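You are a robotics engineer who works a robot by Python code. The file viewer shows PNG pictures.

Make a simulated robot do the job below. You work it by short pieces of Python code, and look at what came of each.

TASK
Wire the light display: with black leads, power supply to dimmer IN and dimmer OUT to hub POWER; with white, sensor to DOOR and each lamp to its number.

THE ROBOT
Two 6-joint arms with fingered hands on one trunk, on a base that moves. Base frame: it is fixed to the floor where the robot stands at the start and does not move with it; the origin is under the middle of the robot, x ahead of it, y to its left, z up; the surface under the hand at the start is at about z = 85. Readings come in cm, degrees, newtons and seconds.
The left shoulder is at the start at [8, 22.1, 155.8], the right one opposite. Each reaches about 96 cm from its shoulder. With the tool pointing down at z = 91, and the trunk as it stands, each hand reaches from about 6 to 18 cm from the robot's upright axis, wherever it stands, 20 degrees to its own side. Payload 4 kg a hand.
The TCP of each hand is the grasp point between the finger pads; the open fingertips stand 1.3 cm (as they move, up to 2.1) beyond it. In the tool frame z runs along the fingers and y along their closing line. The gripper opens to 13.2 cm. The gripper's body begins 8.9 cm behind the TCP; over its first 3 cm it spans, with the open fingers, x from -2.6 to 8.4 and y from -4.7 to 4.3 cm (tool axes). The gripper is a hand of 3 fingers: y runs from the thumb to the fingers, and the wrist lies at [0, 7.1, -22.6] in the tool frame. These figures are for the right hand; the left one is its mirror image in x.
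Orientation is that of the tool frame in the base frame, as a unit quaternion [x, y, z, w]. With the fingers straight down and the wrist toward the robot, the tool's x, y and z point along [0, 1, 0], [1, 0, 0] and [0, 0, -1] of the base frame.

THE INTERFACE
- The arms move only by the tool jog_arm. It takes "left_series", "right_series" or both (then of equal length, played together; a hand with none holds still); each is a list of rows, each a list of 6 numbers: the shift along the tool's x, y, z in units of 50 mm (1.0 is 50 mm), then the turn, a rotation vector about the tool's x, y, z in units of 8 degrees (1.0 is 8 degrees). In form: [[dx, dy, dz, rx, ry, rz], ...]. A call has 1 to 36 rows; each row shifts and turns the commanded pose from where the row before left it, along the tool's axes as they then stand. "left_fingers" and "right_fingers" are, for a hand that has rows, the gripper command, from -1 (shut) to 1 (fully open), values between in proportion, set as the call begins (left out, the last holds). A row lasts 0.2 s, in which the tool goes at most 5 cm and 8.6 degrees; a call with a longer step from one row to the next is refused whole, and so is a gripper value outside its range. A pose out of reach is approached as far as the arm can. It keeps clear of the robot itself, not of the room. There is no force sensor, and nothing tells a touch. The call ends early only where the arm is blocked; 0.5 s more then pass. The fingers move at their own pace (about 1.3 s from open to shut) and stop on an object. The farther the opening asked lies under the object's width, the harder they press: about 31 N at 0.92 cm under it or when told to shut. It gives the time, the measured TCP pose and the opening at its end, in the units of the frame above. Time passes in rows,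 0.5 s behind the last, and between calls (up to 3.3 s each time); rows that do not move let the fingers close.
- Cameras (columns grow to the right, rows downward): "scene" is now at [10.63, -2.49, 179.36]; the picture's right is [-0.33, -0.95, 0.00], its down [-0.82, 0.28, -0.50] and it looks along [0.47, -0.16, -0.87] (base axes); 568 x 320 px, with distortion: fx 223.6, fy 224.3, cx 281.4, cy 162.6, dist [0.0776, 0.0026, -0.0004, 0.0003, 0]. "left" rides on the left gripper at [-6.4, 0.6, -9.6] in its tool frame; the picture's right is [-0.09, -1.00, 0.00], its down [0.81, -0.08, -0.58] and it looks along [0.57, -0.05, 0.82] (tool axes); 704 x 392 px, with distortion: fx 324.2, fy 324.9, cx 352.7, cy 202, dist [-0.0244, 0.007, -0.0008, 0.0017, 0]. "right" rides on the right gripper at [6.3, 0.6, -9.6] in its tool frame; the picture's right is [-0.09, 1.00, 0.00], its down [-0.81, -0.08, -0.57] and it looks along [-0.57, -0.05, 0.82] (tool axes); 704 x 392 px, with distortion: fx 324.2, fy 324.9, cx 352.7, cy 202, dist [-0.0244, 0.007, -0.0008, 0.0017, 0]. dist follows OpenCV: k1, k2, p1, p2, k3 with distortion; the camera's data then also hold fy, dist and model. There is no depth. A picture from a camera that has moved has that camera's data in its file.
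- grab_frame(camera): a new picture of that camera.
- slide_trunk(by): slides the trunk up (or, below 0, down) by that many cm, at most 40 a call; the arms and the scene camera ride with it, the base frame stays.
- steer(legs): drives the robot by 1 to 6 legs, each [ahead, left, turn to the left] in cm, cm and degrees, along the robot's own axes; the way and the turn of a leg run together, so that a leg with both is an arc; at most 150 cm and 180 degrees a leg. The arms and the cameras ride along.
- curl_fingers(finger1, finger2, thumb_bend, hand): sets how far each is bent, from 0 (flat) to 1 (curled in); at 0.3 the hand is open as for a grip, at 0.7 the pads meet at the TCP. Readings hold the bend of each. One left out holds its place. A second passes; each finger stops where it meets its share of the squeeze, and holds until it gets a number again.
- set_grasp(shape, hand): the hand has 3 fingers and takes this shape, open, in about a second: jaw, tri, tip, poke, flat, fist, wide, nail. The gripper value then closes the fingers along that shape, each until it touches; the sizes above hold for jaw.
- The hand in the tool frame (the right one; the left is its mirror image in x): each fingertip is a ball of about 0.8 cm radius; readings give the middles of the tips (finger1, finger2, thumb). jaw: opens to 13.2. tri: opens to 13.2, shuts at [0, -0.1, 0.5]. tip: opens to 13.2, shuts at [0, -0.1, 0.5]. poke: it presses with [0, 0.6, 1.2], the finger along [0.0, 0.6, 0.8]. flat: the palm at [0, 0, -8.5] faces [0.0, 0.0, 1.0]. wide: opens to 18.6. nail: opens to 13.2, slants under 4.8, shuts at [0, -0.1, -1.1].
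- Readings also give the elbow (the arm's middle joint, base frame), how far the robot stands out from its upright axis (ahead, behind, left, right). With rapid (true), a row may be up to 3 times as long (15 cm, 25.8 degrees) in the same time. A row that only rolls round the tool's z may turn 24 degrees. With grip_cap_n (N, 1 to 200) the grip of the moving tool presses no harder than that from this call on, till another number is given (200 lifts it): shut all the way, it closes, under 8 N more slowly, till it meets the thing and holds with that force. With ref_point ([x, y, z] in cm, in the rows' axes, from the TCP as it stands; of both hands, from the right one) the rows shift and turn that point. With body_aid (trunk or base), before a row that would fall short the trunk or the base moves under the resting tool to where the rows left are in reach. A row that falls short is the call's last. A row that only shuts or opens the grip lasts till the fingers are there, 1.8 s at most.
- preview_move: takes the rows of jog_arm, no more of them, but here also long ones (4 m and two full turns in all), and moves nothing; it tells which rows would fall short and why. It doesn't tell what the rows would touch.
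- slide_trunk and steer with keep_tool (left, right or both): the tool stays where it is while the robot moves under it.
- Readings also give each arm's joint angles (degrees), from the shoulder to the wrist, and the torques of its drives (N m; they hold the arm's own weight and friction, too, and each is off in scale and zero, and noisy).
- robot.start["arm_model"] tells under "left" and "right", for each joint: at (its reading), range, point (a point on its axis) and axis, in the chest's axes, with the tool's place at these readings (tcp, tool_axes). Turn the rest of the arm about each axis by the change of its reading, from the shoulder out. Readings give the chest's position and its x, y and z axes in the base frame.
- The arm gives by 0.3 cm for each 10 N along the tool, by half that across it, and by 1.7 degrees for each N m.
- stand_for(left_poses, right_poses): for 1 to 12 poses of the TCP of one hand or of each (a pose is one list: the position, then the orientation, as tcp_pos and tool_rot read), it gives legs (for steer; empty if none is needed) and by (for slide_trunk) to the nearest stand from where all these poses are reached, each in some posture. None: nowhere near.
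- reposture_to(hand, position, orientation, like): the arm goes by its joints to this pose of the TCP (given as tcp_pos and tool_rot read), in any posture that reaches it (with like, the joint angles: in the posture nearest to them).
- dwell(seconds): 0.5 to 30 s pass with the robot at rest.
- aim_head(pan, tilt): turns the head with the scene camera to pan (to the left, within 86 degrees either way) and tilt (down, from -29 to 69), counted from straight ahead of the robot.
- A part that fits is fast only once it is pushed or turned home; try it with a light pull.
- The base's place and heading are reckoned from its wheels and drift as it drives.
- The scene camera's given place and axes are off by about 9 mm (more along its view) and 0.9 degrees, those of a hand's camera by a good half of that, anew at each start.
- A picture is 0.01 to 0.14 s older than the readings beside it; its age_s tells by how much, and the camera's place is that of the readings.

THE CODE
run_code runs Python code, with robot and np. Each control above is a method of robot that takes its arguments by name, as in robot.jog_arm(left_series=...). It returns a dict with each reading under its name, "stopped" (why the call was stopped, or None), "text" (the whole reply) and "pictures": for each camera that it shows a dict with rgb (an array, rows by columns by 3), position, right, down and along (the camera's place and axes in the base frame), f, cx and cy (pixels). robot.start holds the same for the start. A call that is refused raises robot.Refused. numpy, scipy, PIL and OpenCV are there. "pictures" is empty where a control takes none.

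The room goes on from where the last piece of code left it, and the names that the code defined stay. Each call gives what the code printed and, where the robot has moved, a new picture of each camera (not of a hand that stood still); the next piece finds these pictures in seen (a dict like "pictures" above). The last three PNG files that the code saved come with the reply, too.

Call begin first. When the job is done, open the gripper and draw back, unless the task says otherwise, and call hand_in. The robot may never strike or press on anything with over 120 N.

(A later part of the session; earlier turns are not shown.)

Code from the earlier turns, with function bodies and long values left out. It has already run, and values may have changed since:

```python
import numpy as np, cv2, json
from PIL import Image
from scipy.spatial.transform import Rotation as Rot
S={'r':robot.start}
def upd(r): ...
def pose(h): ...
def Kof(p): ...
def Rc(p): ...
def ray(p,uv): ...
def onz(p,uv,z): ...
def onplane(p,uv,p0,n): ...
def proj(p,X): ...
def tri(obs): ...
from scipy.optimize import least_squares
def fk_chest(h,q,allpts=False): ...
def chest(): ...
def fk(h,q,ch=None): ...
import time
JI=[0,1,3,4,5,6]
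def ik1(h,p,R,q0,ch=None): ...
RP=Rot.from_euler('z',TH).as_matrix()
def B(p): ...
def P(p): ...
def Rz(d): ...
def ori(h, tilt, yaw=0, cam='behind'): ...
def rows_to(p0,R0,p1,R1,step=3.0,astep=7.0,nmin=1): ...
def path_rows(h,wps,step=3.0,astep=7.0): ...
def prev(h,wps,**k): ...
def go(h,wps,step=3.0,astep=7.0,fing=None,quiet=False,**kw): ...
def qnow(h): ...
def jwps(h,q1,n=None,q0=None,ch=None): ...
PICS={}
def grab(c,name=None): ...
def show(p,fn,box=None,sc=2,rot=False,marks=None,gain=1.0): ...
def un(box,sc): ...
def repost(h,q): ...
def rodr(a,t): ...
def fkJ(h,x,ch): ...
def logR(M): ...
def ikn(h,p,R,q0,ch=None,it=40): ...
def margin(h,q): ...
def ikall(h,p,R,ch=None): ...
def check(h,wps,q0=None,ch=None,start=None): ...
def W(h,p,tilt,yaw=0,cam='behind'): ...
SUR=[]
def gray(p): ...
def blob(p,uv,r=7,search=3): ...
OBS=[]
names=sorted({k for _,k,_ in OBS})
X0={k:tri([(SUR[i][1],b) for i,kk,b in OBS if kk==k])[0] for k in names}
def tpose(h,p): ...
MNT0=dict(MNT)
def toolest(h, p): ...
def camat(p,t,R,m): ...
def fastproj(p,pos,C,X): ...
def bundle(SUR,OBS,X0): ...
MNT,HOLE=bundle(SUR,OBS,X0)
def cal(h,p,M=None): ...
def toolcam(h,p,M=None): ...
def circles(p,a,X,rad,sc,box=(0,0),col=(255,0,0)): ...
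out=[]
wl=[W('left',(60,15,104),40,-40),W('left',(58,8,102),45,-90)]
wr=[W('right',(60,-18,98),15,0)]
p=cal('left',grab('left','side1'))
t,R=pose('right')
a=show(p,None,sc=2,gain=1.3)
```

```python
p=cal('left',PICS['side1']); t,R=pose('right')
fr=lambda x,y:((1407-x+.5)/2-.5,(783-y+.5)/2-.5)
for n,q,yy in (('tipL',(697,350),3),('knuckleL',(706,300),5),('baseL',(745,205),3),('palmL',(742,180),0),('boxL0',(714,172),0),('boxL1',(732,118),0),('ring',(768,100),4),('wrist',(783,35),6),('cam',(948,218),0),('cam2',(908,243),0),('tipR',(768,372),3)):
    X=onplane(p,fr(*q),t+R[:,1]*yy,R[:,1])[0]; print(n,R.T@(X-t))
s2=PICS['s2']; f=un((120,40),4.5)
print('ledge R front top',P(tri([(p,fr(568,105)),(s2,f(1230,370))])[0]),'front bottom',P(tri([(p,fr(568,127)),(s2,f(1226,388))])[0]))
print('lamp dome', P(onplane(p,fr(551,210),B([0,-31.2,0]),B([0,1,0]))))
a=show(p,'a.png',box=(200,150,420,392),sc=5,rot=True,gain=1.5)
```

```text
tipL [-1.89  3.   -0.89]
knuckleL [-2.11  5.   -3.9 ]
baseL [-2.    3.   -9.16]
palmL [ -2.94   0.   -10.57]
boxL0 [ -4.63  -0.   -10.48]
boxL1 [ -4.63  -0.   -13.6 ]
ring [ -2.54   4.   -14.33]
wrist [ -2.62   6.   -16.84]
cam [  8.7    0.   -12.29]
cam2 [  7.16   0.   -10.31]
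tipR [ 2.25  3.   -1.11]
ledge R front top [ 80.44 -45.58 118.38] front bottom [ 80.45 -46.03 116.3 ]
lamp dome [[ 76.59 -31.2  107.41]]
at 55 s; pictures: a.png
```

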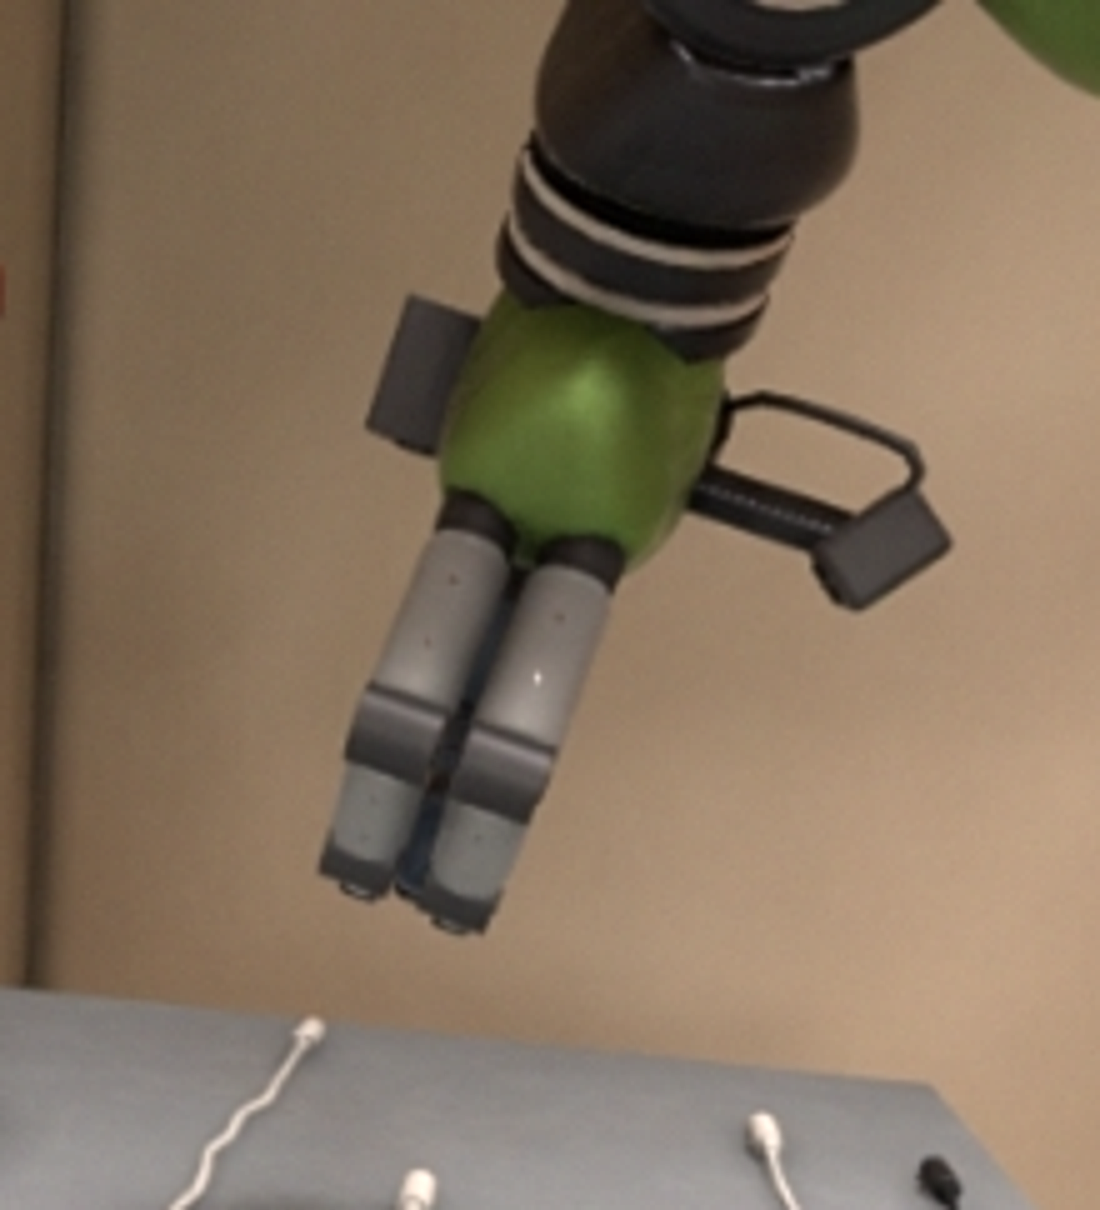

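```python
r=upd(robot.set_grasp(shape='jaw',hand='right'))
CP={}
for b in (0.0,0.15,0.3,0.5,0.6,0.65,0.7,0.75,0.8,0.9,1.0):
    r=upd(robot.curl_fingers(finger1=b,hand='right')); print(b,r['right_fingertips'],r['right_bend'],r['right_width'])
    if b in (0.0,0.8,1.0): CP[b]=grab('right')
r=upd(robot.curl_fingers(finger2=0.66,thumb_bend=0.66,hand='right')); print(r['right_fingertips'],r['right_bend'],r['right_width'])
CP['p']=grab('right')
ims=[show(p,None,sc=1,gain=1.6) for p in CP.values()]
Image.fromarray(np.vstack([np.hstack(ims[i:i+2]) for i in (0,2)])).save('a.png')
```

```text
0.0 [[1.16, 10.23, -1.28], [-1.11, 7.39, 0.46], [-0.03, -7.56, 0.42]] [0.0, 0.3, 0.3] 16.47
0.15 [[1.15, 8.9, -0.27], [-1.11, 7.39, 0.46], [-0.03, -7.56, 0.42]] [0.15, 0.3, 0.3] 15.05
0.3 [[1.29, 7.43, 0.45], [-1.11, 7.39, 0.46], [-0.03, -7.56, 0.42]] [0.3, 0.3, 0.3] 13.47
0.5 [[1.22, 4.16, 0.52], [-1.11, 7.39, 0.46], [-0.03, -7.56, 0.42]] [0.5, 0.3, 0.3] 10.25
0.6 [[1.14, 2.5, 0.51], [-1.11, 7.39, 0.46], [-0.03, -7.56, 0.42]] [0.6, 0.3, 0.3] 8.57
0.65 [[1.21, 1.65, 0.5], [-1.11, 7.39, 0.46], [-0.03, -7.56, 0.42]] [0.65, 0.3, 0.3] 7.73
0.7 [[1.15, 0.85, 0.46], [-1.11, 7.39, 0.46], [-0.03, -7.56, 0.42]] [0.7, 0.3, 0.3] 6.97
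0.75 [[1.22, -0.11, -0.08], [-1.11, 7.39, 0.46], [-0.03, -7.56, 0.42]] [0.75, 0.3, 0.3] 6.09
0.8 [[1.18, -0.87, -0.8], [-1.11, 7.39, 0.46], [-0.03, -7.56, 0.42]] [0.8, 0.3, 0.3] 5.45
0.9 [[1.14, -1.76, -2.53], [-1.11, 7.39, 0.46], [-0.03, -7.56, 0.42]] [0.9, 0.3, 0.3] 5.05
1.0 [[1.2, -2.21, -4.31], [-1.11, 7.39, 0.46], [-0.03, -7.56, 0.42]] [1.0, 0.3, 0.3] 5.79
[[1.26, -2.18, -4.4], [-1.21, 1.57, 0.6], [0.0, -1.55, 0.39]] [1.0, 0.65, 0.66] 3.47
at 68 s; pictures: scene, right, a.png
```

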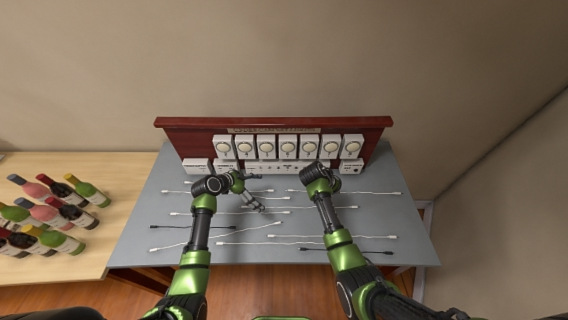

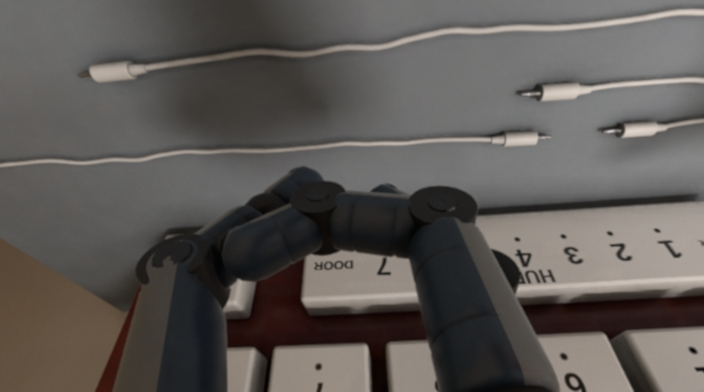

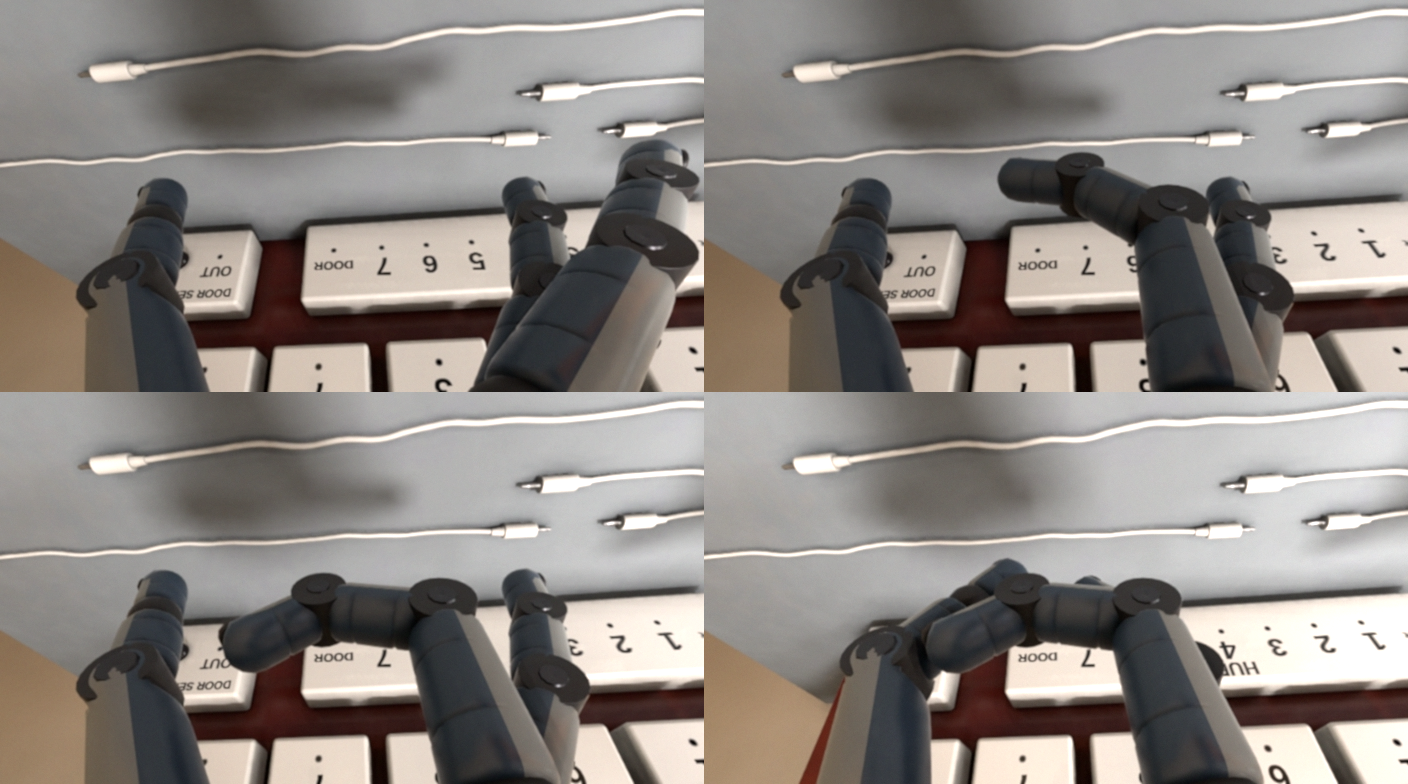

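```python
SG={'right':1,'left':-1}
PHI=26.
def pinchpt(h): return np.array([0.6*SG[h],-0.04,0.45])
def gori(h,tilt,yaw=0,roll=0,cam='behind'):
    R=ori(h,tilt,0,cam)@Rz(PHI*SG[h])
    return Rz(yaw)@Rot.from_euler('x',-roll*SG[h],degrees=True).as_matrix()@R   # roll>0 lifts the thumb side
def G(h,p,tilt,yaw=0,roll=0,cam='behind'):
    R=RP@gori(h,tilt,yaw,roll,cam); return (B(p)-R@pinchpt(h),R)
def chs(u,v,z,yaw=0): return (B([u+0.4,v,z]),RP@Rz(yaw))
def best(h,w,ch):
    L=[q for q in ikall(h,*w,ch) if q[5]<0]
    return max([margin(h,q) for q in L]+[-1]),L
for u,z in ((0,155.8),(0,145),(0,135),(8,145),(8,135),(14,135),(8,125)):
    ch=chs(u,0,z)
    print('chest',u,z)
    print('  hub ',[int(best('right',G('right',(76.5,v,89.6),45),ch)[0]) for v in (-33,-20,-10,0,10,20,30,40)])
    print('  lamp',[int(best('right',G('right',(76.5,v,100.3),45),ch)[0]) for v in (-33,-20,-10,0,10,20,30,40)])
    for uu in (42,55,68):
        print('  pick u',uu,'yaw90',[int(best('right',G('right',(uu,v,85.8),45,90),ch)[0]) for v in (-20,0,20,40)],'yaw-90',[int(best('right',G('right',(uu,v,85.8),45,-90),ch)[0]) for v in (-50,-30,-10)],'yaw135',[int(best('right',G('right',(uu,v,85.8),45,135),ch)[0]) for v in (-20,0,20,40)])
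```

```text
chest 0 155.8
  hub  [-1, -1, -1, -1, -1, -1, -1, -1]
  lamp [36, 34, 26, -1, -1, -1, -1, -1]
  pick u 42 yaw90 [-1, 37, 41, -1] yaw-90 [16, 4, 9] yaw135 [26, 4, -1, -1]
  pick u 55 yaw90 [-1, 27, 4, -1] yaw-90 [-1, -1, -1] yaw135 [-1, -1, -1, -1]
  pick u 68 yaw90 [-1, -1, -1, -1] yaw-90 [-1, -1, -1] yaw135 [-1, -1, -1, -1]
chest 0 145
  hub  [36, 35, 26, 0, -1, -1, -1, -1]
  lamp [35, 28, 24, 22, 0, -1, -1, -1]
  pick u 42 yaw90 [2, 42, 58, 24] yaw-90 [-1, -1, -1] yaw135 [12, -1, 12, -1]
  pick u 55 yaw90 [8, 38, 44, -1] yaw-90 [6, -1, 2] yaw135 [15, -1, -1, -1]
  pick u 68 yaw90 [4, 28, -1, -1] yaw-90 [-1, -1, -1] yaw135 [-1, -1, -1, -1]
chest 0 135
  hub  [36, 29, 25, 23, -1, -1, -1, -1]
  lamp [23, 17, 13, 11, 13, -1, -1, -1]
  pick u 42 yaw90 [12, 26, 42, 46] yaw-90 [-1, -1, -1] yaw135 [0, 3, 21, 22]
  pick u 55 yaw90 [17, 43, 54, 15] yaw-90 [-1, -1, -1] yaw135 [3, -1, 8, -1]
  pick u 68 yaw90 [16, 37, 27, -1] yaw-90 [-1, -1, -1] yaw135 [-1, -1, -1, -1]
chest 8 145
  hub  [45, 35, 29, 26, 12, -1, -1, -1]
  lamp [30, 22, 16, 13, 13, -1, -1, -1]
  pick u 42 yaw90 [-1, 33, 50, 37] yaw-90 [0, -1, -1] yaw135 [14, -1, 21, 16]
  pick u 55 yaw90 [5, 41, 59, 8] yaw-90 [0, -1, -1] yaw135 [12, -1, 6, -1]
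  pick u 68 yaw90 [8, 35, 31, -1] yaw-90 [-1, 5, -1] yaw135 [6, 6, -1, -1]
chest 8 135
  hub  [31, 23, 17, 14, 13, -1, -1, -1]
  lamp [17, 10, 6, 3, 2, 7, -1, -1]
  pick u 42 yaw90 [5, 17, 34, 39] yaw-90 [-1, -1, -1] yaw135 [2, 6, 28, 40]
  pick u 55 yaw90 [15, 33, 49, 37] yaw-90 [-1, -1, -1] yaw135 [1, 1, 17, -1]
  pick u 68 yaw90 [17, 41, 51, -1] yaw-90 [-1, -1, -1] yaw135 [6, -1, -1, -1]
chest 14 135
  hub  [29, 19, 13, 8, 6, 10, -1, -1]
  lamp [14, 6, 1, -1, -1, -1, -1, -1]
  pick u 42 yaw90 [-1, 11, 29, 33] yaw-90 [-1, -1, -1] yaw135 [4, 8, 35, 44]
  pick u 55 yaw90 [12, 25, 41, 46] yaw-90 [-1, -1, -1] yaw135 [0, 4, 22, 25]
  pick u 68 yaw90 [17, 43, 53, 19] yaw-90 [-1, -1, -1] yaw135 [3, -1, 9, -1]
chest 8 125
  hub  [18, 11, 6, 3, 3, 8, -1, -1]
  lamp [6, 0, -1, -1, -1, -1, -1, -1]
  pick u 42 yaw90 [5, 3, 22, 34] yaw-90 [-1, -1, -1] yaw135 [-1, 14, 28, 44]
  pick u 55 yaw90 [20, 21, 34, 44] yaw-90 [-1, -1, -1] yaw135 [-1, 11, 24, 26]
  pick u 68 yaw90 [25, 34, 42, 19] yaw-90 [-1, -1, -1] yaw135 [-1, 2, 11, -1]
at 68 s; pictures: none, as the robot has not moved
```

```python
TZ=85.0; FACE=78.25
def bodypts(h,p,R,q=None,ch=None):
    s=SG[h]
    L=[(8.7,2.4,-12.3,0),(8.7,-1.2,-12.3,0),(7.2,2.4,-10.3,0),(7.2,-1.2,-10.3,0),(-4.6,2.5,-10.5,0),(-4.6,-2.5,-10.5,0),(-4.6,2.5,-13.6,0),(-4.6,-2.5,-13.6,0),(0,7.1,-22.6,6),(0,2.6,-17.2,4),(0,0,-11,3.5),(0,-5,-3.3,1.4),(1.2,5,-3.3,1.3)]
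    L=np.array(L,float);L[:,0]*=s
    X=p+L[:,:3]@R.T; r=L[:,3]
    tips=p+np.array(S['r'][h+'_fingertips'])@R.T
    X=np.vstack([X,tips]); r=np.r_[r,[.8]*3]
    if q is not None:
        Pt=fkJ(h,q[JI],ch or chest())[3]; X=np.vstack([X,Pt[2],Pt[3],(Pt[3]+Pt[4])/2]); r=np.r_[r,7.5,6.5,5]
    return X,r
def clear(h,p,R,q=None,ch=None):
    X,r=bodypts(h,p,R,q,ch); X=P(X)
    dt=np.where(X[:,0]+r>35,X[:,2]-r-TZ,99); wall=np.where((X[:,2]+r>104)&(X[:,2]-r<111),76.8,FACE); wall=np.where(X[:,2]-r>119,88,wall)
    dw=wall-X[:,0]-r
    return dt.min(),dw.min()
def check(h,wps,q0=None,ch=None,start=None):
    q=qnow(h) if q0 is None else q0; p0,R0=start or pose(h); mm=99;jump=0;emax=0;m6=999;ct=99;cw=99
    for p1,R1 in wps:
        p1=np.array(p1,float);R1=R0 if R1 is None else R1
        rv=Rot.from_matrix(R0.T@R1).as_rotvec(); n=int(max(1,np.ceil(np.linalg.norm(p1-p0)/3),np.ceil(np.degrees(np.linalg.norm(rv))/7)))
        for s in np.linspace(0,1,n+1)[1:]:
            pp,RR=p0+(p1-p0)*s,R0@Rot.from_rotvec(rv*s).as_matrix()
            qn,e=ikn(h,pp,RR,q,ch)
            jump=max(jump,np.abs(qn-q).max());q=qn;mm=min(mm,margin(h,q));emax=max(emax,e);m6=min(m6,abs(q[5]))
            a,b=clear(h,pp,RR,q,ch);ct=min(ct,a);cw=min(cw,b)
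        p0,R0=p1,R1
    return dict(margin=float(round(mm,1)),jump=float(round(jump,1)),err=float(round(emax,2)),minq6=round(m6),table=float(round(ct,2)),wall=float(round(cw,2)),q=np.round(q,1))
def mv(h,wps,mt=1.0,mw=1.0,**kw):
    c=check(h,wps)
    if c['margin']<1 or c['err']>0.1 or c['jump']>35 or c['table']<mt or c['wall']<mw: raise RuntimeError('path check failed %s'%c)
    return go(h,wps,**kw)
def ortho(ps,u=(30,86),v=(-66,70),res=0.1,z=85.3):
    uu,vv=np.meshgrid(np.arange(u[1],u[0],-res),np.arange(v[1],v[0],-res),indexing='ij')
    X=np.c_[uu.ravel(),vv.ravel(),np.full(uu.size,z)]@RP.T
    uv=fastproj(ps,np.array(ps['position']),Rc(ps),X).astype(np.float32).reshape(*uu.shape,2)
    uv[(((X-ps['position'])@ps['along'])<0.5*np.linalg.norm(X-ps['position'],axis=1)).reshape(uu.shape)]=-9
    a=cv2.remap(ps['rgb'],uv[...,0],uv[...,1],cv2.INTER_CUBIC)
    for k in range(int(np.ceil(v[0]/10))*10,int(v[1]),10):
        x=int((v[1]-k)/res); cv2.line(a,(x,0),(x,12),(255,255,0),1); cv2.putText(a,str(k),(x+2,24),0,.45,(255,255,0),1)
    for k in range(int(np.ceil(u[0]/10))*10,int(u[1]),10):
        y=int((u[1]-k)/res); cv2.line(a,(0,y),(12,y),(255,255,0),1); cv2.putText(a,str(k),(14,y+4),0,.45,(255,255,0),1)
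    return a
print(P(onz(PICS['s2'],[(432,203),(420,318)],0)))
upd(robot.set_grasp(shape='jaw',hand='right'))
mv('left',[W('left',(56,20,106),40,-50),W('left',(50,48,112),40,0)])
mv('right',[W('right',(50,-46,112),40,0)])
p=grab('scene','s3'); Image.fromarray(ortho(p)).save('a.png')
```

```text
[[ 106.14 -132.26    0.  ]
 [  25.57  -88.87    0.  ]]
left at P [ 50.25  47.95 112.09] err [ 0.25 -0.05  0.09] ang 0.4 w 13.18 q [35.4, -5.0, 0.0, 120.5, -16.1, -63.5, -109.7]
right at P [ 49.93 -46.   111.92] err [-0.07 -0.   -0.08] ang 0.4 w 13.1 q [30.6, -6.1, 0.0, 121.2, -19.0, -64.4, -106.2]
at 76 s; pictures: scene, right, left, a.png
```

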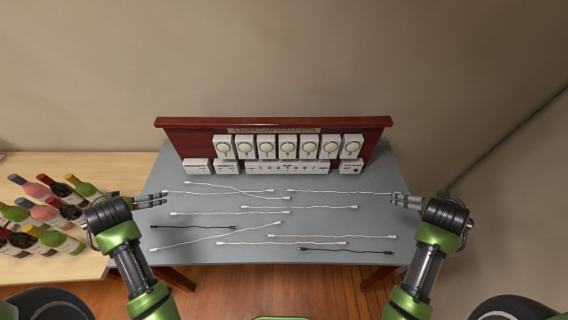

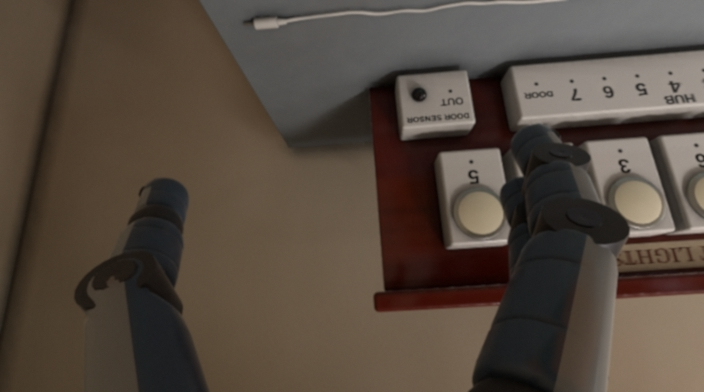

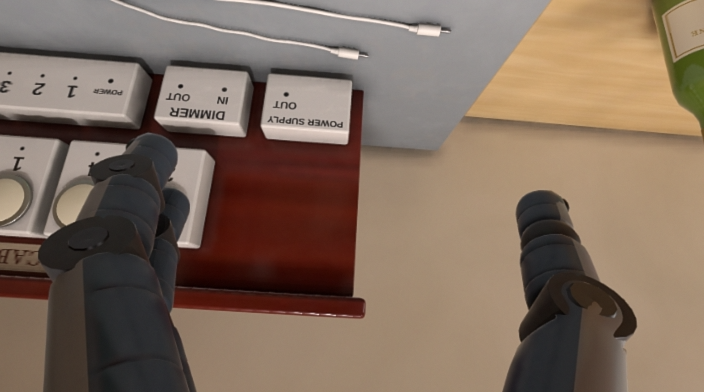

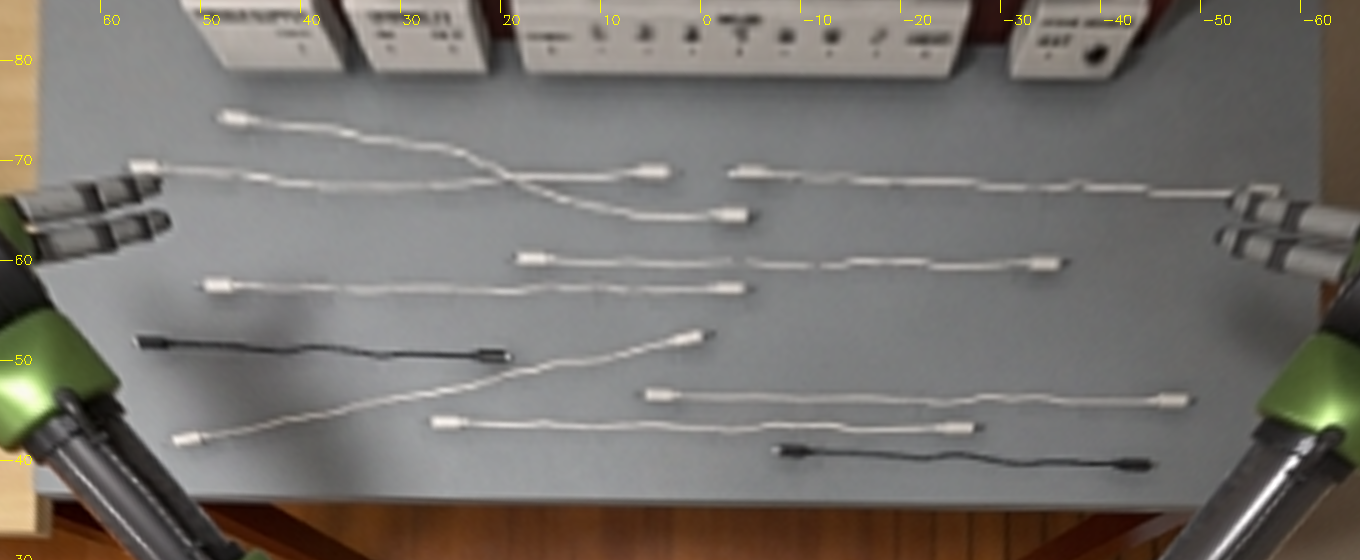

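```python
def HOME(h,dv=0): 
    c=P(chest()[0]); return G(h,(c[0]+47,c[1]-SG[h]*(24+dv),112),45,20*SG[h])
for h in ('left','right'):
    print(check(h,[HOME(h)])); mv(h,[HOME(h)])
r=upd(robot.slide_trunk(by=-10)); r=upd(robot.steer(legs=[[7,0,0.8]]))
print(r['robot x, y, heading'],P(r['chest position']),r['stands out'],P(pose('left')[0]))
w=G('left',(50.4,20.5,93),45,-90); print(check('left',[w]))
```

```text
{'margin': 12.7, 'jump': 5.2, 'err': 0.0, 'minq6': 66, 'table': 24.32, 'wall': 26.0, 'q': array([  2.7, -18.1,   0. , 134.3, -24.4, -81.4, -75.5])}
left at P [ 47.41  24.1  112.89] err [-0.01 -0.06  0.18] ang 0.6 w 13.18 q [2.4, -18.9, 0.0, 135.2, -24.9, -81.2, -74.8]
{'margin': 13.2, 'jump': 4.6, 'err': 0.0, 'minq6': 67, 'table': 24.32, 'wall': 26.16, 'q': array([  1.2, -17.1,   0. , 133.8, -24.3, -81.9, -75.7])}
right at P [ 47.55 -24.15 112.79] err [0.21 0.06 0.08] ang 0.5 w 13.1 q [0.8, -17.7, 0.0, 134.2, -24.9, -81.3, -75.1]
[6.54, -2.63, -22.4] [  7.01   0.06 145.85] [49.9, 29.0, 33.0, 32.0] [ 54.    24.7  102.98]
{'margin': 10.1, 'jump': 9.1, 'err': 0.0, 'minq6': 67, 'table': 5.32, 'wall': 20.02, 'q': array([  21.8,   -9.1,    0. ,  111.2,   33.2,  -76.1, -161.9])}
at 84 s; pictures: scene, right, left
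```

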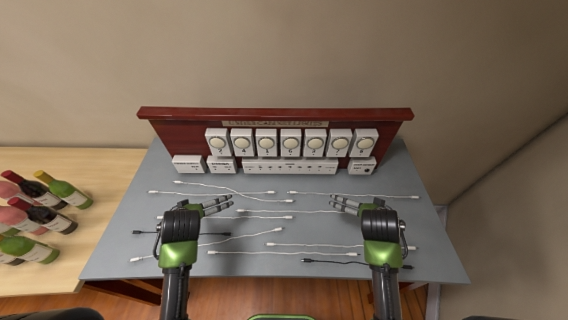

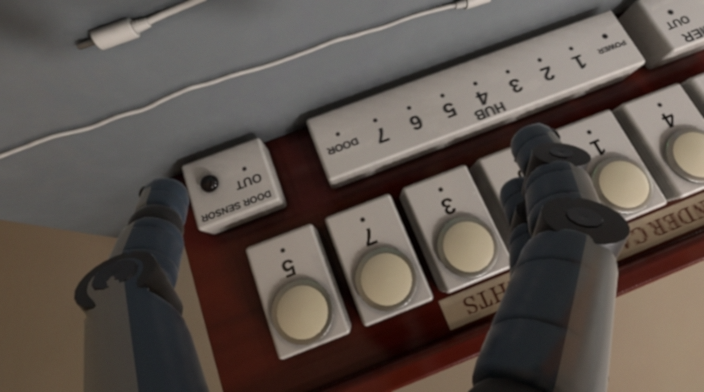

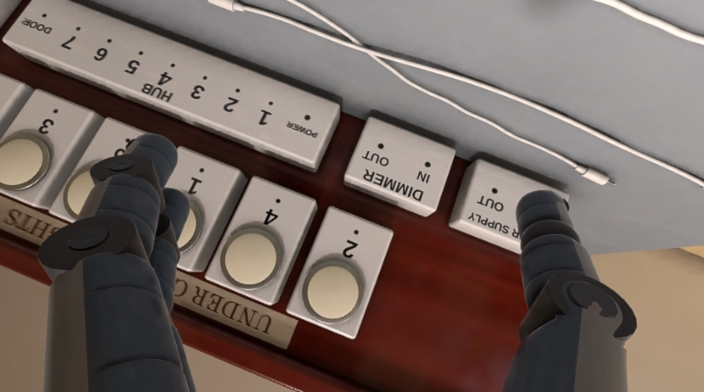

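```python
HP0={k:P(HOLE[k]) for k in names}
vv=np.array([HP0[k][1] for k in names]);uu=np.array([HP0[k][0] for k in names]);k1,k0=np.polyfit(vv,uu,1);print(k1,k0)
PH={k:np.array([FACE,HP0[k][1],100.33 if k[0]=='L' else 89.65]) for k in names}
OP=np.zeros(3)
def B(p): return RP@np.array(p,float)+OP
def P(p): return (np.array(p,float)-OP)@RP
def ortho(ps,u=(30,86),v=(-66,70),res=0.1,z=85.3):
    uu,vv=np.meshgrid(np.arange(u[1],u[0],-res),np.arange(v[1],v[0],-res),indexing='ij')
    X=np.c_[uu.ravel(),vv.ravel(),np.full(uu.size,z)]@RP.T+OP
    uv=fastproj(ps,np.array(ps['position']),Rc(ps),X).astype(np.float32).reshape(*uu.shape,2)
    uv[(((X-ps['position'])@ps['along'])<0.5*np.linalg.norm(X-ps['position'],axis=1)).reshape(uu.shape)]=-9
    a=cv2.remap(ps['rgb'],uv[...,0],uv[...,1],cv2.INTER_CUBIC)
    for k in range(int(np.ceil(v[0]/10))*10,int(v[1]),10):
        x=int((v[1]-k)/res); cv2.line(a,(x,0),(x,12),(255,255,0),1); cv2.putText(a,str(k),(x+2,24),0,.45,(255,255,0),1)
    for k in range(int(np.ceil(u[0]/10))*10,int(u[1]),10):
        y=int((u[1]-k)/res); cv2.line(a,(0,y),(12,y),(255,255,0),1); cv2.putText(a,str(k),(14,y+4),0,.45,(255,255,0),1)
    return a
def go(h,wps,step=3.0,astep=7.0,fing=None,quiet=False,**kw):
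    rows=path_rows(h,wps,step,astep)
    while rows:
        a={h+'_series':rows[:36]};rows=rows[36:]
        if fing is not None: a[h+'_fingers']=fing
        r=upd(robot.jog_arm(**a,**kw))
        if r.get('stopped'): break
    p,R=pose(h)
    Rt=[w[1] for w in wps if w[1] is not None]
    ea=np.degrees(Rot.from_matrix(Rt[-1].T@R).magnitude()) if Rt else 0
    e=(p-np.array(wps[-1][0]))@RP
    if not quiet or np.linalg.norm(e)>0.6 or ea>2: print(h,'pinch at',P(p+R@pinchpt(h)),'err',e,'ang %.1f'%ea,'q',np.round(r[h+'_joint angles']).astype(int).tolist())
    return r
USED=set()
def holeblobs(c):
    # dark round spots on a bright face, with the size of a socket
    g=gray(c); gs=cv2.GaussianBlur(g,(0,0),0.7); bg=cv2.morphologyEx(gs,cv2.MORPH_CLOSE,np.ones((21,21),np.uint8))
    d=(bg-gs)/(bg+1); n,lb,st,ce=cv2.connectedComponentsWithStats((d>0.33).astype(np.uint8)); out=[]
    nrm=RP[:,0]
    for i in range(1,n):
        x,y,w,hh,ar=st[i]
        if ar<5 or ar>330 or ar<0.5*w*hh or max(w,hh)>2.6*min(w,hh) or bg[int(ce[i][1]),int(ce[i][0])]<70: continue
        b=blob(c,ce[i],r=int(max(w,hh)/2+4),search=1)
        if b is None: continue
        X=P(onplane(c,b,B([FACE,0,0]),nrm)[0]); out.append((b,X))
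    return out
def match(c,tol=1.2):
    bl=holeblobs(c); ks=[k for k in PH if k not in USED]; M=np.array([PH[k] for k in ks]); bestm=[];bs=0
    if not bl: return []
    X=np.array([b[1] for b in bl]); D=X[:,None]-M[None]
    for i,j in zip(*np.where(np.linalg.norm(D,axis=2)<tol)):
        E=np.linalg.norm(D-D[i,j],axis=2); m=[(ks[jj],bl[ii][0]) for ii,jj in zip(*np.where(E<0.12+0.015*np.linalg.norm(M-M[j],axis=1)[None]))]
        s=len(m)-0.3*np.linalg.norm(D[i,j])
        if s>bs: bs=s;bestm=m
    return bestm
def register(cs,tol=1.2,apply=True):
    global RP,OP
    ms=[match(c,tol) for c in cs]; ks=[[k for k,b in m] for m in ms]
    piv=B([FACE,0,0]) if not sum(map(len,ks)) else B(np.mean([PH[k] for kk in ks for k in kk],0))
    def res(x):
        out=[x/np.array([1,1,.15,.5])*0.2]
        for c,m in zip(cs,ms):
            if m: X=(np.array([B(PH[k]) for k,b in m])-piv)@Rz(x[3]).T+piv+RP@x[:3]; out.append((fastproj(c,c['position'],Rc(c),X)-np.array([b for k,b in m])).ravel())
        return np.concatenate(out)
    s=least_squares(res,np.zeros(4),loss='soft_l1',f_scale=0.7); x=s.x
    print('register',ks,'d',x,'rms %.2f'%np.sqrt((s.fun[4:]**2).mean()))
    if apply: OP=Rz(x[3])@(OP-piv)+piv+RP@np.array([x[0],x[1],0]); RP=Rz(x[3])@RP
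    return x
def cg(h): return cal(h,grab(h))
cs=[cg('left'),cg('right')]
for c in cs: register([c],apply=False)
register(cs); register(cs)
```

```text
-0.0024411876903319236 78.26316780204323
register [['HD', 'H7', 'H6', 'H5', 'H4', 'H3', 'H2', 'H1', 'L3', 'HP', 'DO', 'DI', 'L1', 'PS', 'L4', 'L2']] d [-0.02  0.05  0.06  0.15] rms 0.09
register [['DO', 'HP', 'H1', 'H2', 'H3', 'H4', 'H5', 'L4', 'H6', 'H7', 'L1', 'HD', 'S', 'L3', 'L7', 'L5']] d [-0.09  0.11  0.11  0.15] rms 0.15
register [['HD', 'H7', 'H6', 'H5', 'H4', 'H3', 'H2', 'H1', 'L3', 'HP', 'DO', 'DI', 'L1', 'PS', 'L4', 'L2'], ['DO', 'HP', 'H1', 'H2', 'H3', 'H4', 'H5', 'L4', 'H6', 'H7', 'L1', 'HD', 'S', 'L3', 'L7', 'L5']] d [-0.09  0.11  0.09  0.2 ] rms 0.23
register [['HD', 'H7', 'H6', 'H5', 'H4', 'H3', 'H2', 'H1', 'L3', 'HP', 'DO', 'DI', 'L1', 'PS', 'L4', 'L2'], ['DO', 'HP', 'H1', 'H2', 'H3', 'H4', 'H5', 'L4', 'H6', 'H7', 'L1', 'HD', 'S', 'L3', 'L7', 'L5']] d [-0.   -0.    0.09  0.  ] rms 0.23
at 84 s; pictures: none, as the robot has not moved
```

```python
def curl(h,**k):
    r=upd(robot.curl_fingers(hand=h,**k)); return r
def preopen(h,f=0.60,t=0.60):
    if S['r'][h+'_bend'][1]<0.95:
        curl(h,finger1=0.5,thumb_bend=0.45); curl(h,finger2=1.0)
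    r=curl(h,finger1=f,thumb_bend=t,finger2=1.0); return r
r=preopen('left'); print(r['left_fingertips'])
mv('left',[G('left',(50.4,22,95),45,-90)]); c1=cg('left')
mv('left',[G('left',(50.4,20.5,90),45,-90)]); c2=cg('left')
Image.fromarray(np.vstack([show(c,None,sc=2,gain=1.4,marks=proj(c,B([50.4,20.5,85.6]))) for c in (c1,c2)])).save('a.png')
```

```text
[[-1.16, 2.52, 0.48], [1.21, -2.22, -3.87], [0.02, -2.61, 0.38]]
left pinch at [50.55 21.79 95.  ] err [ 0.15 -0.21 -0.  ] ang 0.1 q [25, -9, 0, 115, 34, -81, -162]
left pinch at [50.47 20.57 90.1 ] err [0.07 0.07 0.1 ] ang 0.2 q [23, -10, 0, 108, 34, -73, -165]
at 92 s; pictures: scene, left, a.png
```

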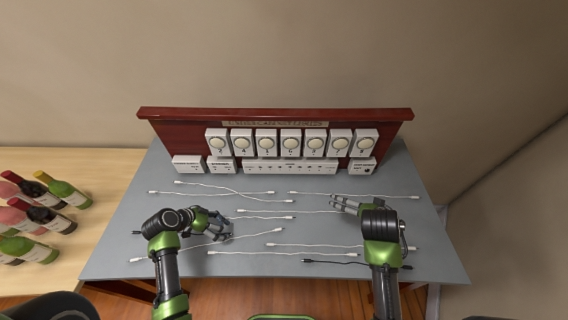

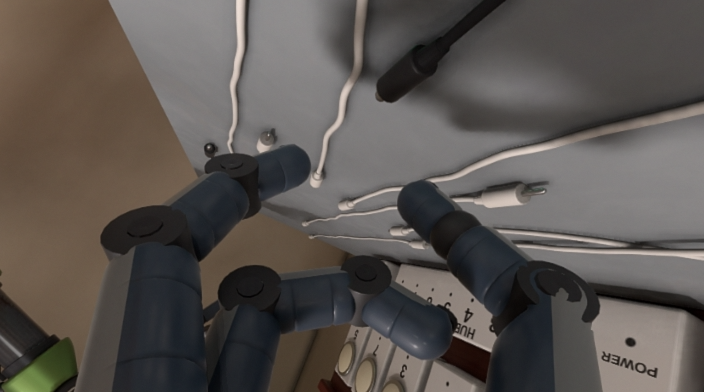

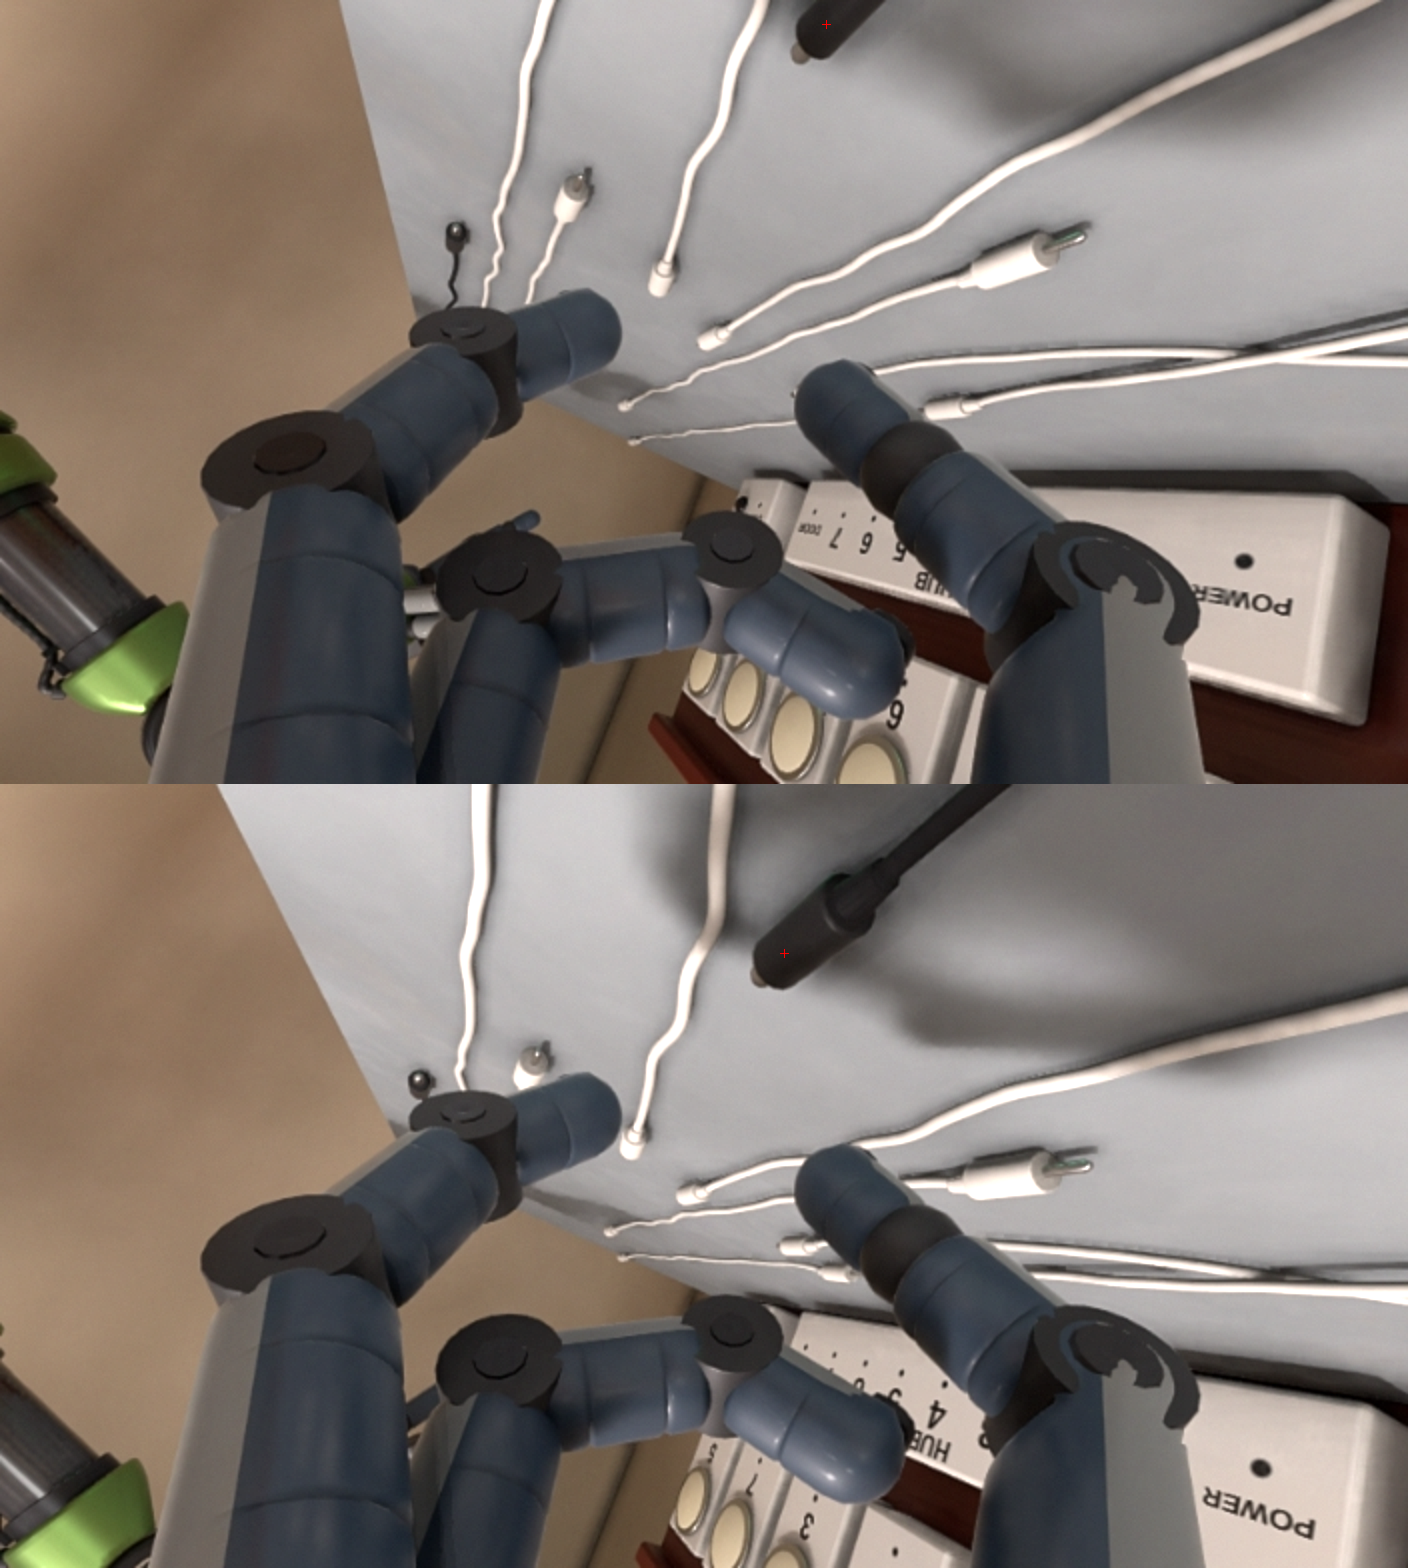

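```python
mv('left',[G('left',(50.4,19.5,91),10,-90)]); c3=cg('left')
DIM={'w':dict(L=2.5,r=0.575,pl=1.2,pr=0.175,sl=0.9,s0=0.36,s1=0.27),'b':dict(L=2.5,r=0.6,pl=1.0,pr=0.275,sl=0.9,s0=0.4,s1=0.3)}
def segs(d): return [(0,d['pl']-0.6*d['pr'],d['pr'],d['pr'],'pin'),(d['pl']-0.6*d['pr'],d['pl'],d['pr'],0.45*d['pr'],'pin'),(-d['L'],0,d['r'],d['r'],'body'),(-d['L']-d['sl'],-d['L'],d['s1'],d['s0'],'rel')]
def basis(a,ref):
    e1=ref-a*(ref@a);e1/=np.linalg.norm(e1);return e1,np.cross(a,e1)
def mpts(c,F,a,d,spec):
    # spec rows: segment, fraction along, angle (0 = toward the camera)
    sg=np.array([s[:4] for s in segs(d)])[spec[:,0].astype(int)]; fr=spec[:,1]
    s=sg[:,0]+(sg[:,1]-sg[:,0])*fr; r=sg[:,2]+(sg[:,3]-sg[:,2])*fr
    e1,e2=basis(a,c['position']-F)
    return F+s[:,None]*a+r[:,None]*(np.cos(spec[:,2])[:,None]*e1+np.sin(spec[:,2])[:,None]*e2)
def cp(c,X): 
    if 'C' not in c: c['C']=Rc(c)
    return fastproj(c,c['position'],c['C'],X)
def outline(c,F,a,d,spacing=2.0):
    th=np.linspace(0,2*np.pi,72,endpoint=False); hulls=[];out=[]
    for i in range(4):
        spec=np.array([(i,f,t) for f in (0,1) for t in th]); uv=cp(c,mpts(c,F,a,d,spec))
        idx=cv2.convexHull(uv.astype(np.float32),returnPoints=False).ravel(); hulls.append((spec[idx],uv[idx]))
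    for i,(sp,uv) in enumerate(hulls):
        ce=uv.mean(0);acc=0
        for j in range(len(uv)):
            k=(j+1)%len(uv); e=uv[k]-uv[j]; L=np.linalg.norm(e)
            if L<1e-6: continue
            n=np.array([e[1],-e[0]])/L; n*=np.sign(n@(uv[j]-ce)); dth=(sp[k,2]-sp[j,2]+np.pi)%(2*np.pi)-np.pi
            while acc<L:
                w=acc/L; x=uv[j]+e*w; acc+=spacing
                if any(cv2.pointPolygonTest(hulls[m][1].astype(np.float32),(float(x[0]),float(x[1])),True)>-1.0 for m in range(4) if m!=i and not (i<2 and m<2)): continue
                if i<2 and cv2.pointPolygonTest(hulls[1-i][1].astype(np.float32),(float(x[0]),float(x[1])),True)>0.1: continue
                out.append((i,sp[j,1]+(sp[k,1]-sp[j,1])*w,sp[j,2]+dth*w,*x,*n))
            acc-=L
    return np.array(out)
from scipy.ndimage import map_coordinates
def edges(c,o,kind,rng):
    if 'g' not in c: c['g']=cv2.GaussianBlur(c['rgb'].astype(np.float32),(0,0),0.6)
    ts=np.arange(-rng-1,rng+1.01,0.25); X=o[:,None,3:5]+ts[None,:,None]*o[:,None,5:7]
    H,Wd=c['g'].shape[:2]; ok=(o[:,3]>2)&(o[:,3]<Wd-3)&(o[:,4]>2)&(o[:,4]<H-3)
    I=np.stack([map_coordinates(c['g'][...,k],[X[...,1],X[...,0]],order=1,mode='nearest') for k in range(3)],-1).mean(-1)
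    D=(I[:,4:]-I[:,:-4]); tt=ts[2:-2]
    if kind=='w': Sx=np.where(o[:,:1]<2,np.abs(D),np.maximum(-D,0.5*D))
    else: 
        Dl=(np.log(I[:,4:]+8)-np.log(I[:,:-4]+8))*70; Sx=np.where(o[:,:1]<2,np.abs(D),Dl)
    j=(Sx*np.exp(-0.5*(tt/(rng*0.9))**2)).argmax(1); off=np.zeros(len(o)); st=np.zeros(len(o))
    for i,jj in enumerate(j):
        lo,hi=max(0,jj-4),min(len(tt),jj+5); w=np.maximum(Sx[i,lo:hi]-0.6*Sx[i,jj],0)
        if w.sum()>0 and 1<jj<len(tt)-2: off[i]=(w*tt[lo:hi]).sum()/w.sum(); st[i]=Sx[i,jj]
    return off,np.clip((st-2.5)/8,0,1)*ok
def fitplug(cs,F,a,kind,zfix=None,level=False,free=(),rngs=(6,4,2.5,1.5,1.5),occ=None,prior=None,verbose=True):
    F=np.array(F,float);a=np.array(a,float);a/=np.linalg.norm(a);d=dict(DIM[kind])
    for rng in rngs:
        dat=[]
        for c in cs:
            o=outline(c,F,a,d); off,w=edges(c,o,kind,rng)
            if occ: w=w*~occ(c,o,mpts(c,F,a,d,o[:,:3]))
            dat.append((c,o,o[:,3:5]+off[:,None]*o[:,5:7],w))
        e1,e2=basis(a,np.array([0.01,0.02,1.]))
        def un(x):
            aa=a+x[3]*e1+x[4]*e2; dd=dict(d)
            for k,v in zip(free,x[5:]): dd[k]+=v
            return F+x[:3],aa/np.linalg.norm(aa),dd
        def res(x):
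            FF,aa,dd=un(x); out=[w*((cp(c,mpts(c,FF,aa,dd,o[:,:3]))-tg)*o[:,5:7]).sum(1) for c,o,tg,w in dat]+[x*0.3]
            if zfix is not None: out.append([(FF[2]-zfix)*40])
            if level: out.append([aa[2]*200])
            if prior: out.append(prior(FF,aa))
            return np.concatenate(out)
        s=least_squares(res,np.zeros(5+len(free)),loss='soft_l1',f_scale=max(0.3,rng/5),max_nfev=15); F,a,d=un(s.x)
    n=sum(len(x[3]) for x in dat); ww=np.concatenate([x[3] for x in dat]); e=np.abs(s.fun[:n])[ww>0.5]
    if verbose: print('fit: good edges %d/%d med %.2f px'%(len(e),n,np.median(e) if len(e) else -1),{k:round(d[k],3) for k in free} if free else '')
    return F,a,d
def overlay(c,F,a,d,size=110,sc=5,gain=1.3,marks=None,ctr=None):
    ce=cp(c,F-a*1.0)[0] if ctr is None else ctr; box=(int(ce[0]-size/2),int(ce[1]-size/2)); box=box+(box[0]+size,box[1]+size)
    im=show(c,None,box=box,sc=sc,gain=gain,marks=marks)
    for x in outline(c,F,a,d,2.5):
        cv2.circle(im,tuple(np.round(((x[3:5]-box[:2]+.5)*sc-.5)*8).astype(int).tolist()),7,(0,255,0),-1,cv2.LINE_AA,3)
    return im
def sheet(ims,fn='a.png',ncol=3):
    ims=list(ims)
    while len(ims)>ncol and len(ims)%ncol: ims.append(ims[0]*0)
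    Image.fromarray(np.vstack([np.hstack(ims[i:i+ncol]) for i in range(0,len(ims),ncol)])).save(fn)
F0=onz(c2,(386,93),85.6)[0]; Rr=onz(c2,(425,59),85.6)[0]; print(P(F0),P(Rr))
t0=time.time()
F,a,d=fitplug([c1,c2,c3],F0,F0-Rr,'b',level=True,free=('L','r','pl','pr','sl','s0','s1'),rngs=(8,6,4,3,2,1.5,1.5)); print(P(F),a@RP,time.time()-t0)
sheet([overlay(c,F,a,d,gain=2) for c in (c1,c2,c3)])
```

```text
left pinch at [50.33 19.6  90.9 ] err [-0.07  0.1  -0.1 ] ang 0.5 q [-4, -14, 0, 119, -12, -71, -146]
[50.52 19.77 85.6 ] [50.53 22.73 85.6 ]
fit: good edges 239/323 med 0.43 px {'L': np.float64(1.942), 'r': np.float64(0.564), 'pl': np.float64(0.929), 'pr': np.float64(0.263), 'sl': np.float64(1.661), 's0': np.float64(0.575), 's1': np.float64(0.249)}
[50.43 20.06 85.58] [-0.03 -1.    0.  ] 1.1100537776947021
at 94 s; pictures: scene, left, a.png
```

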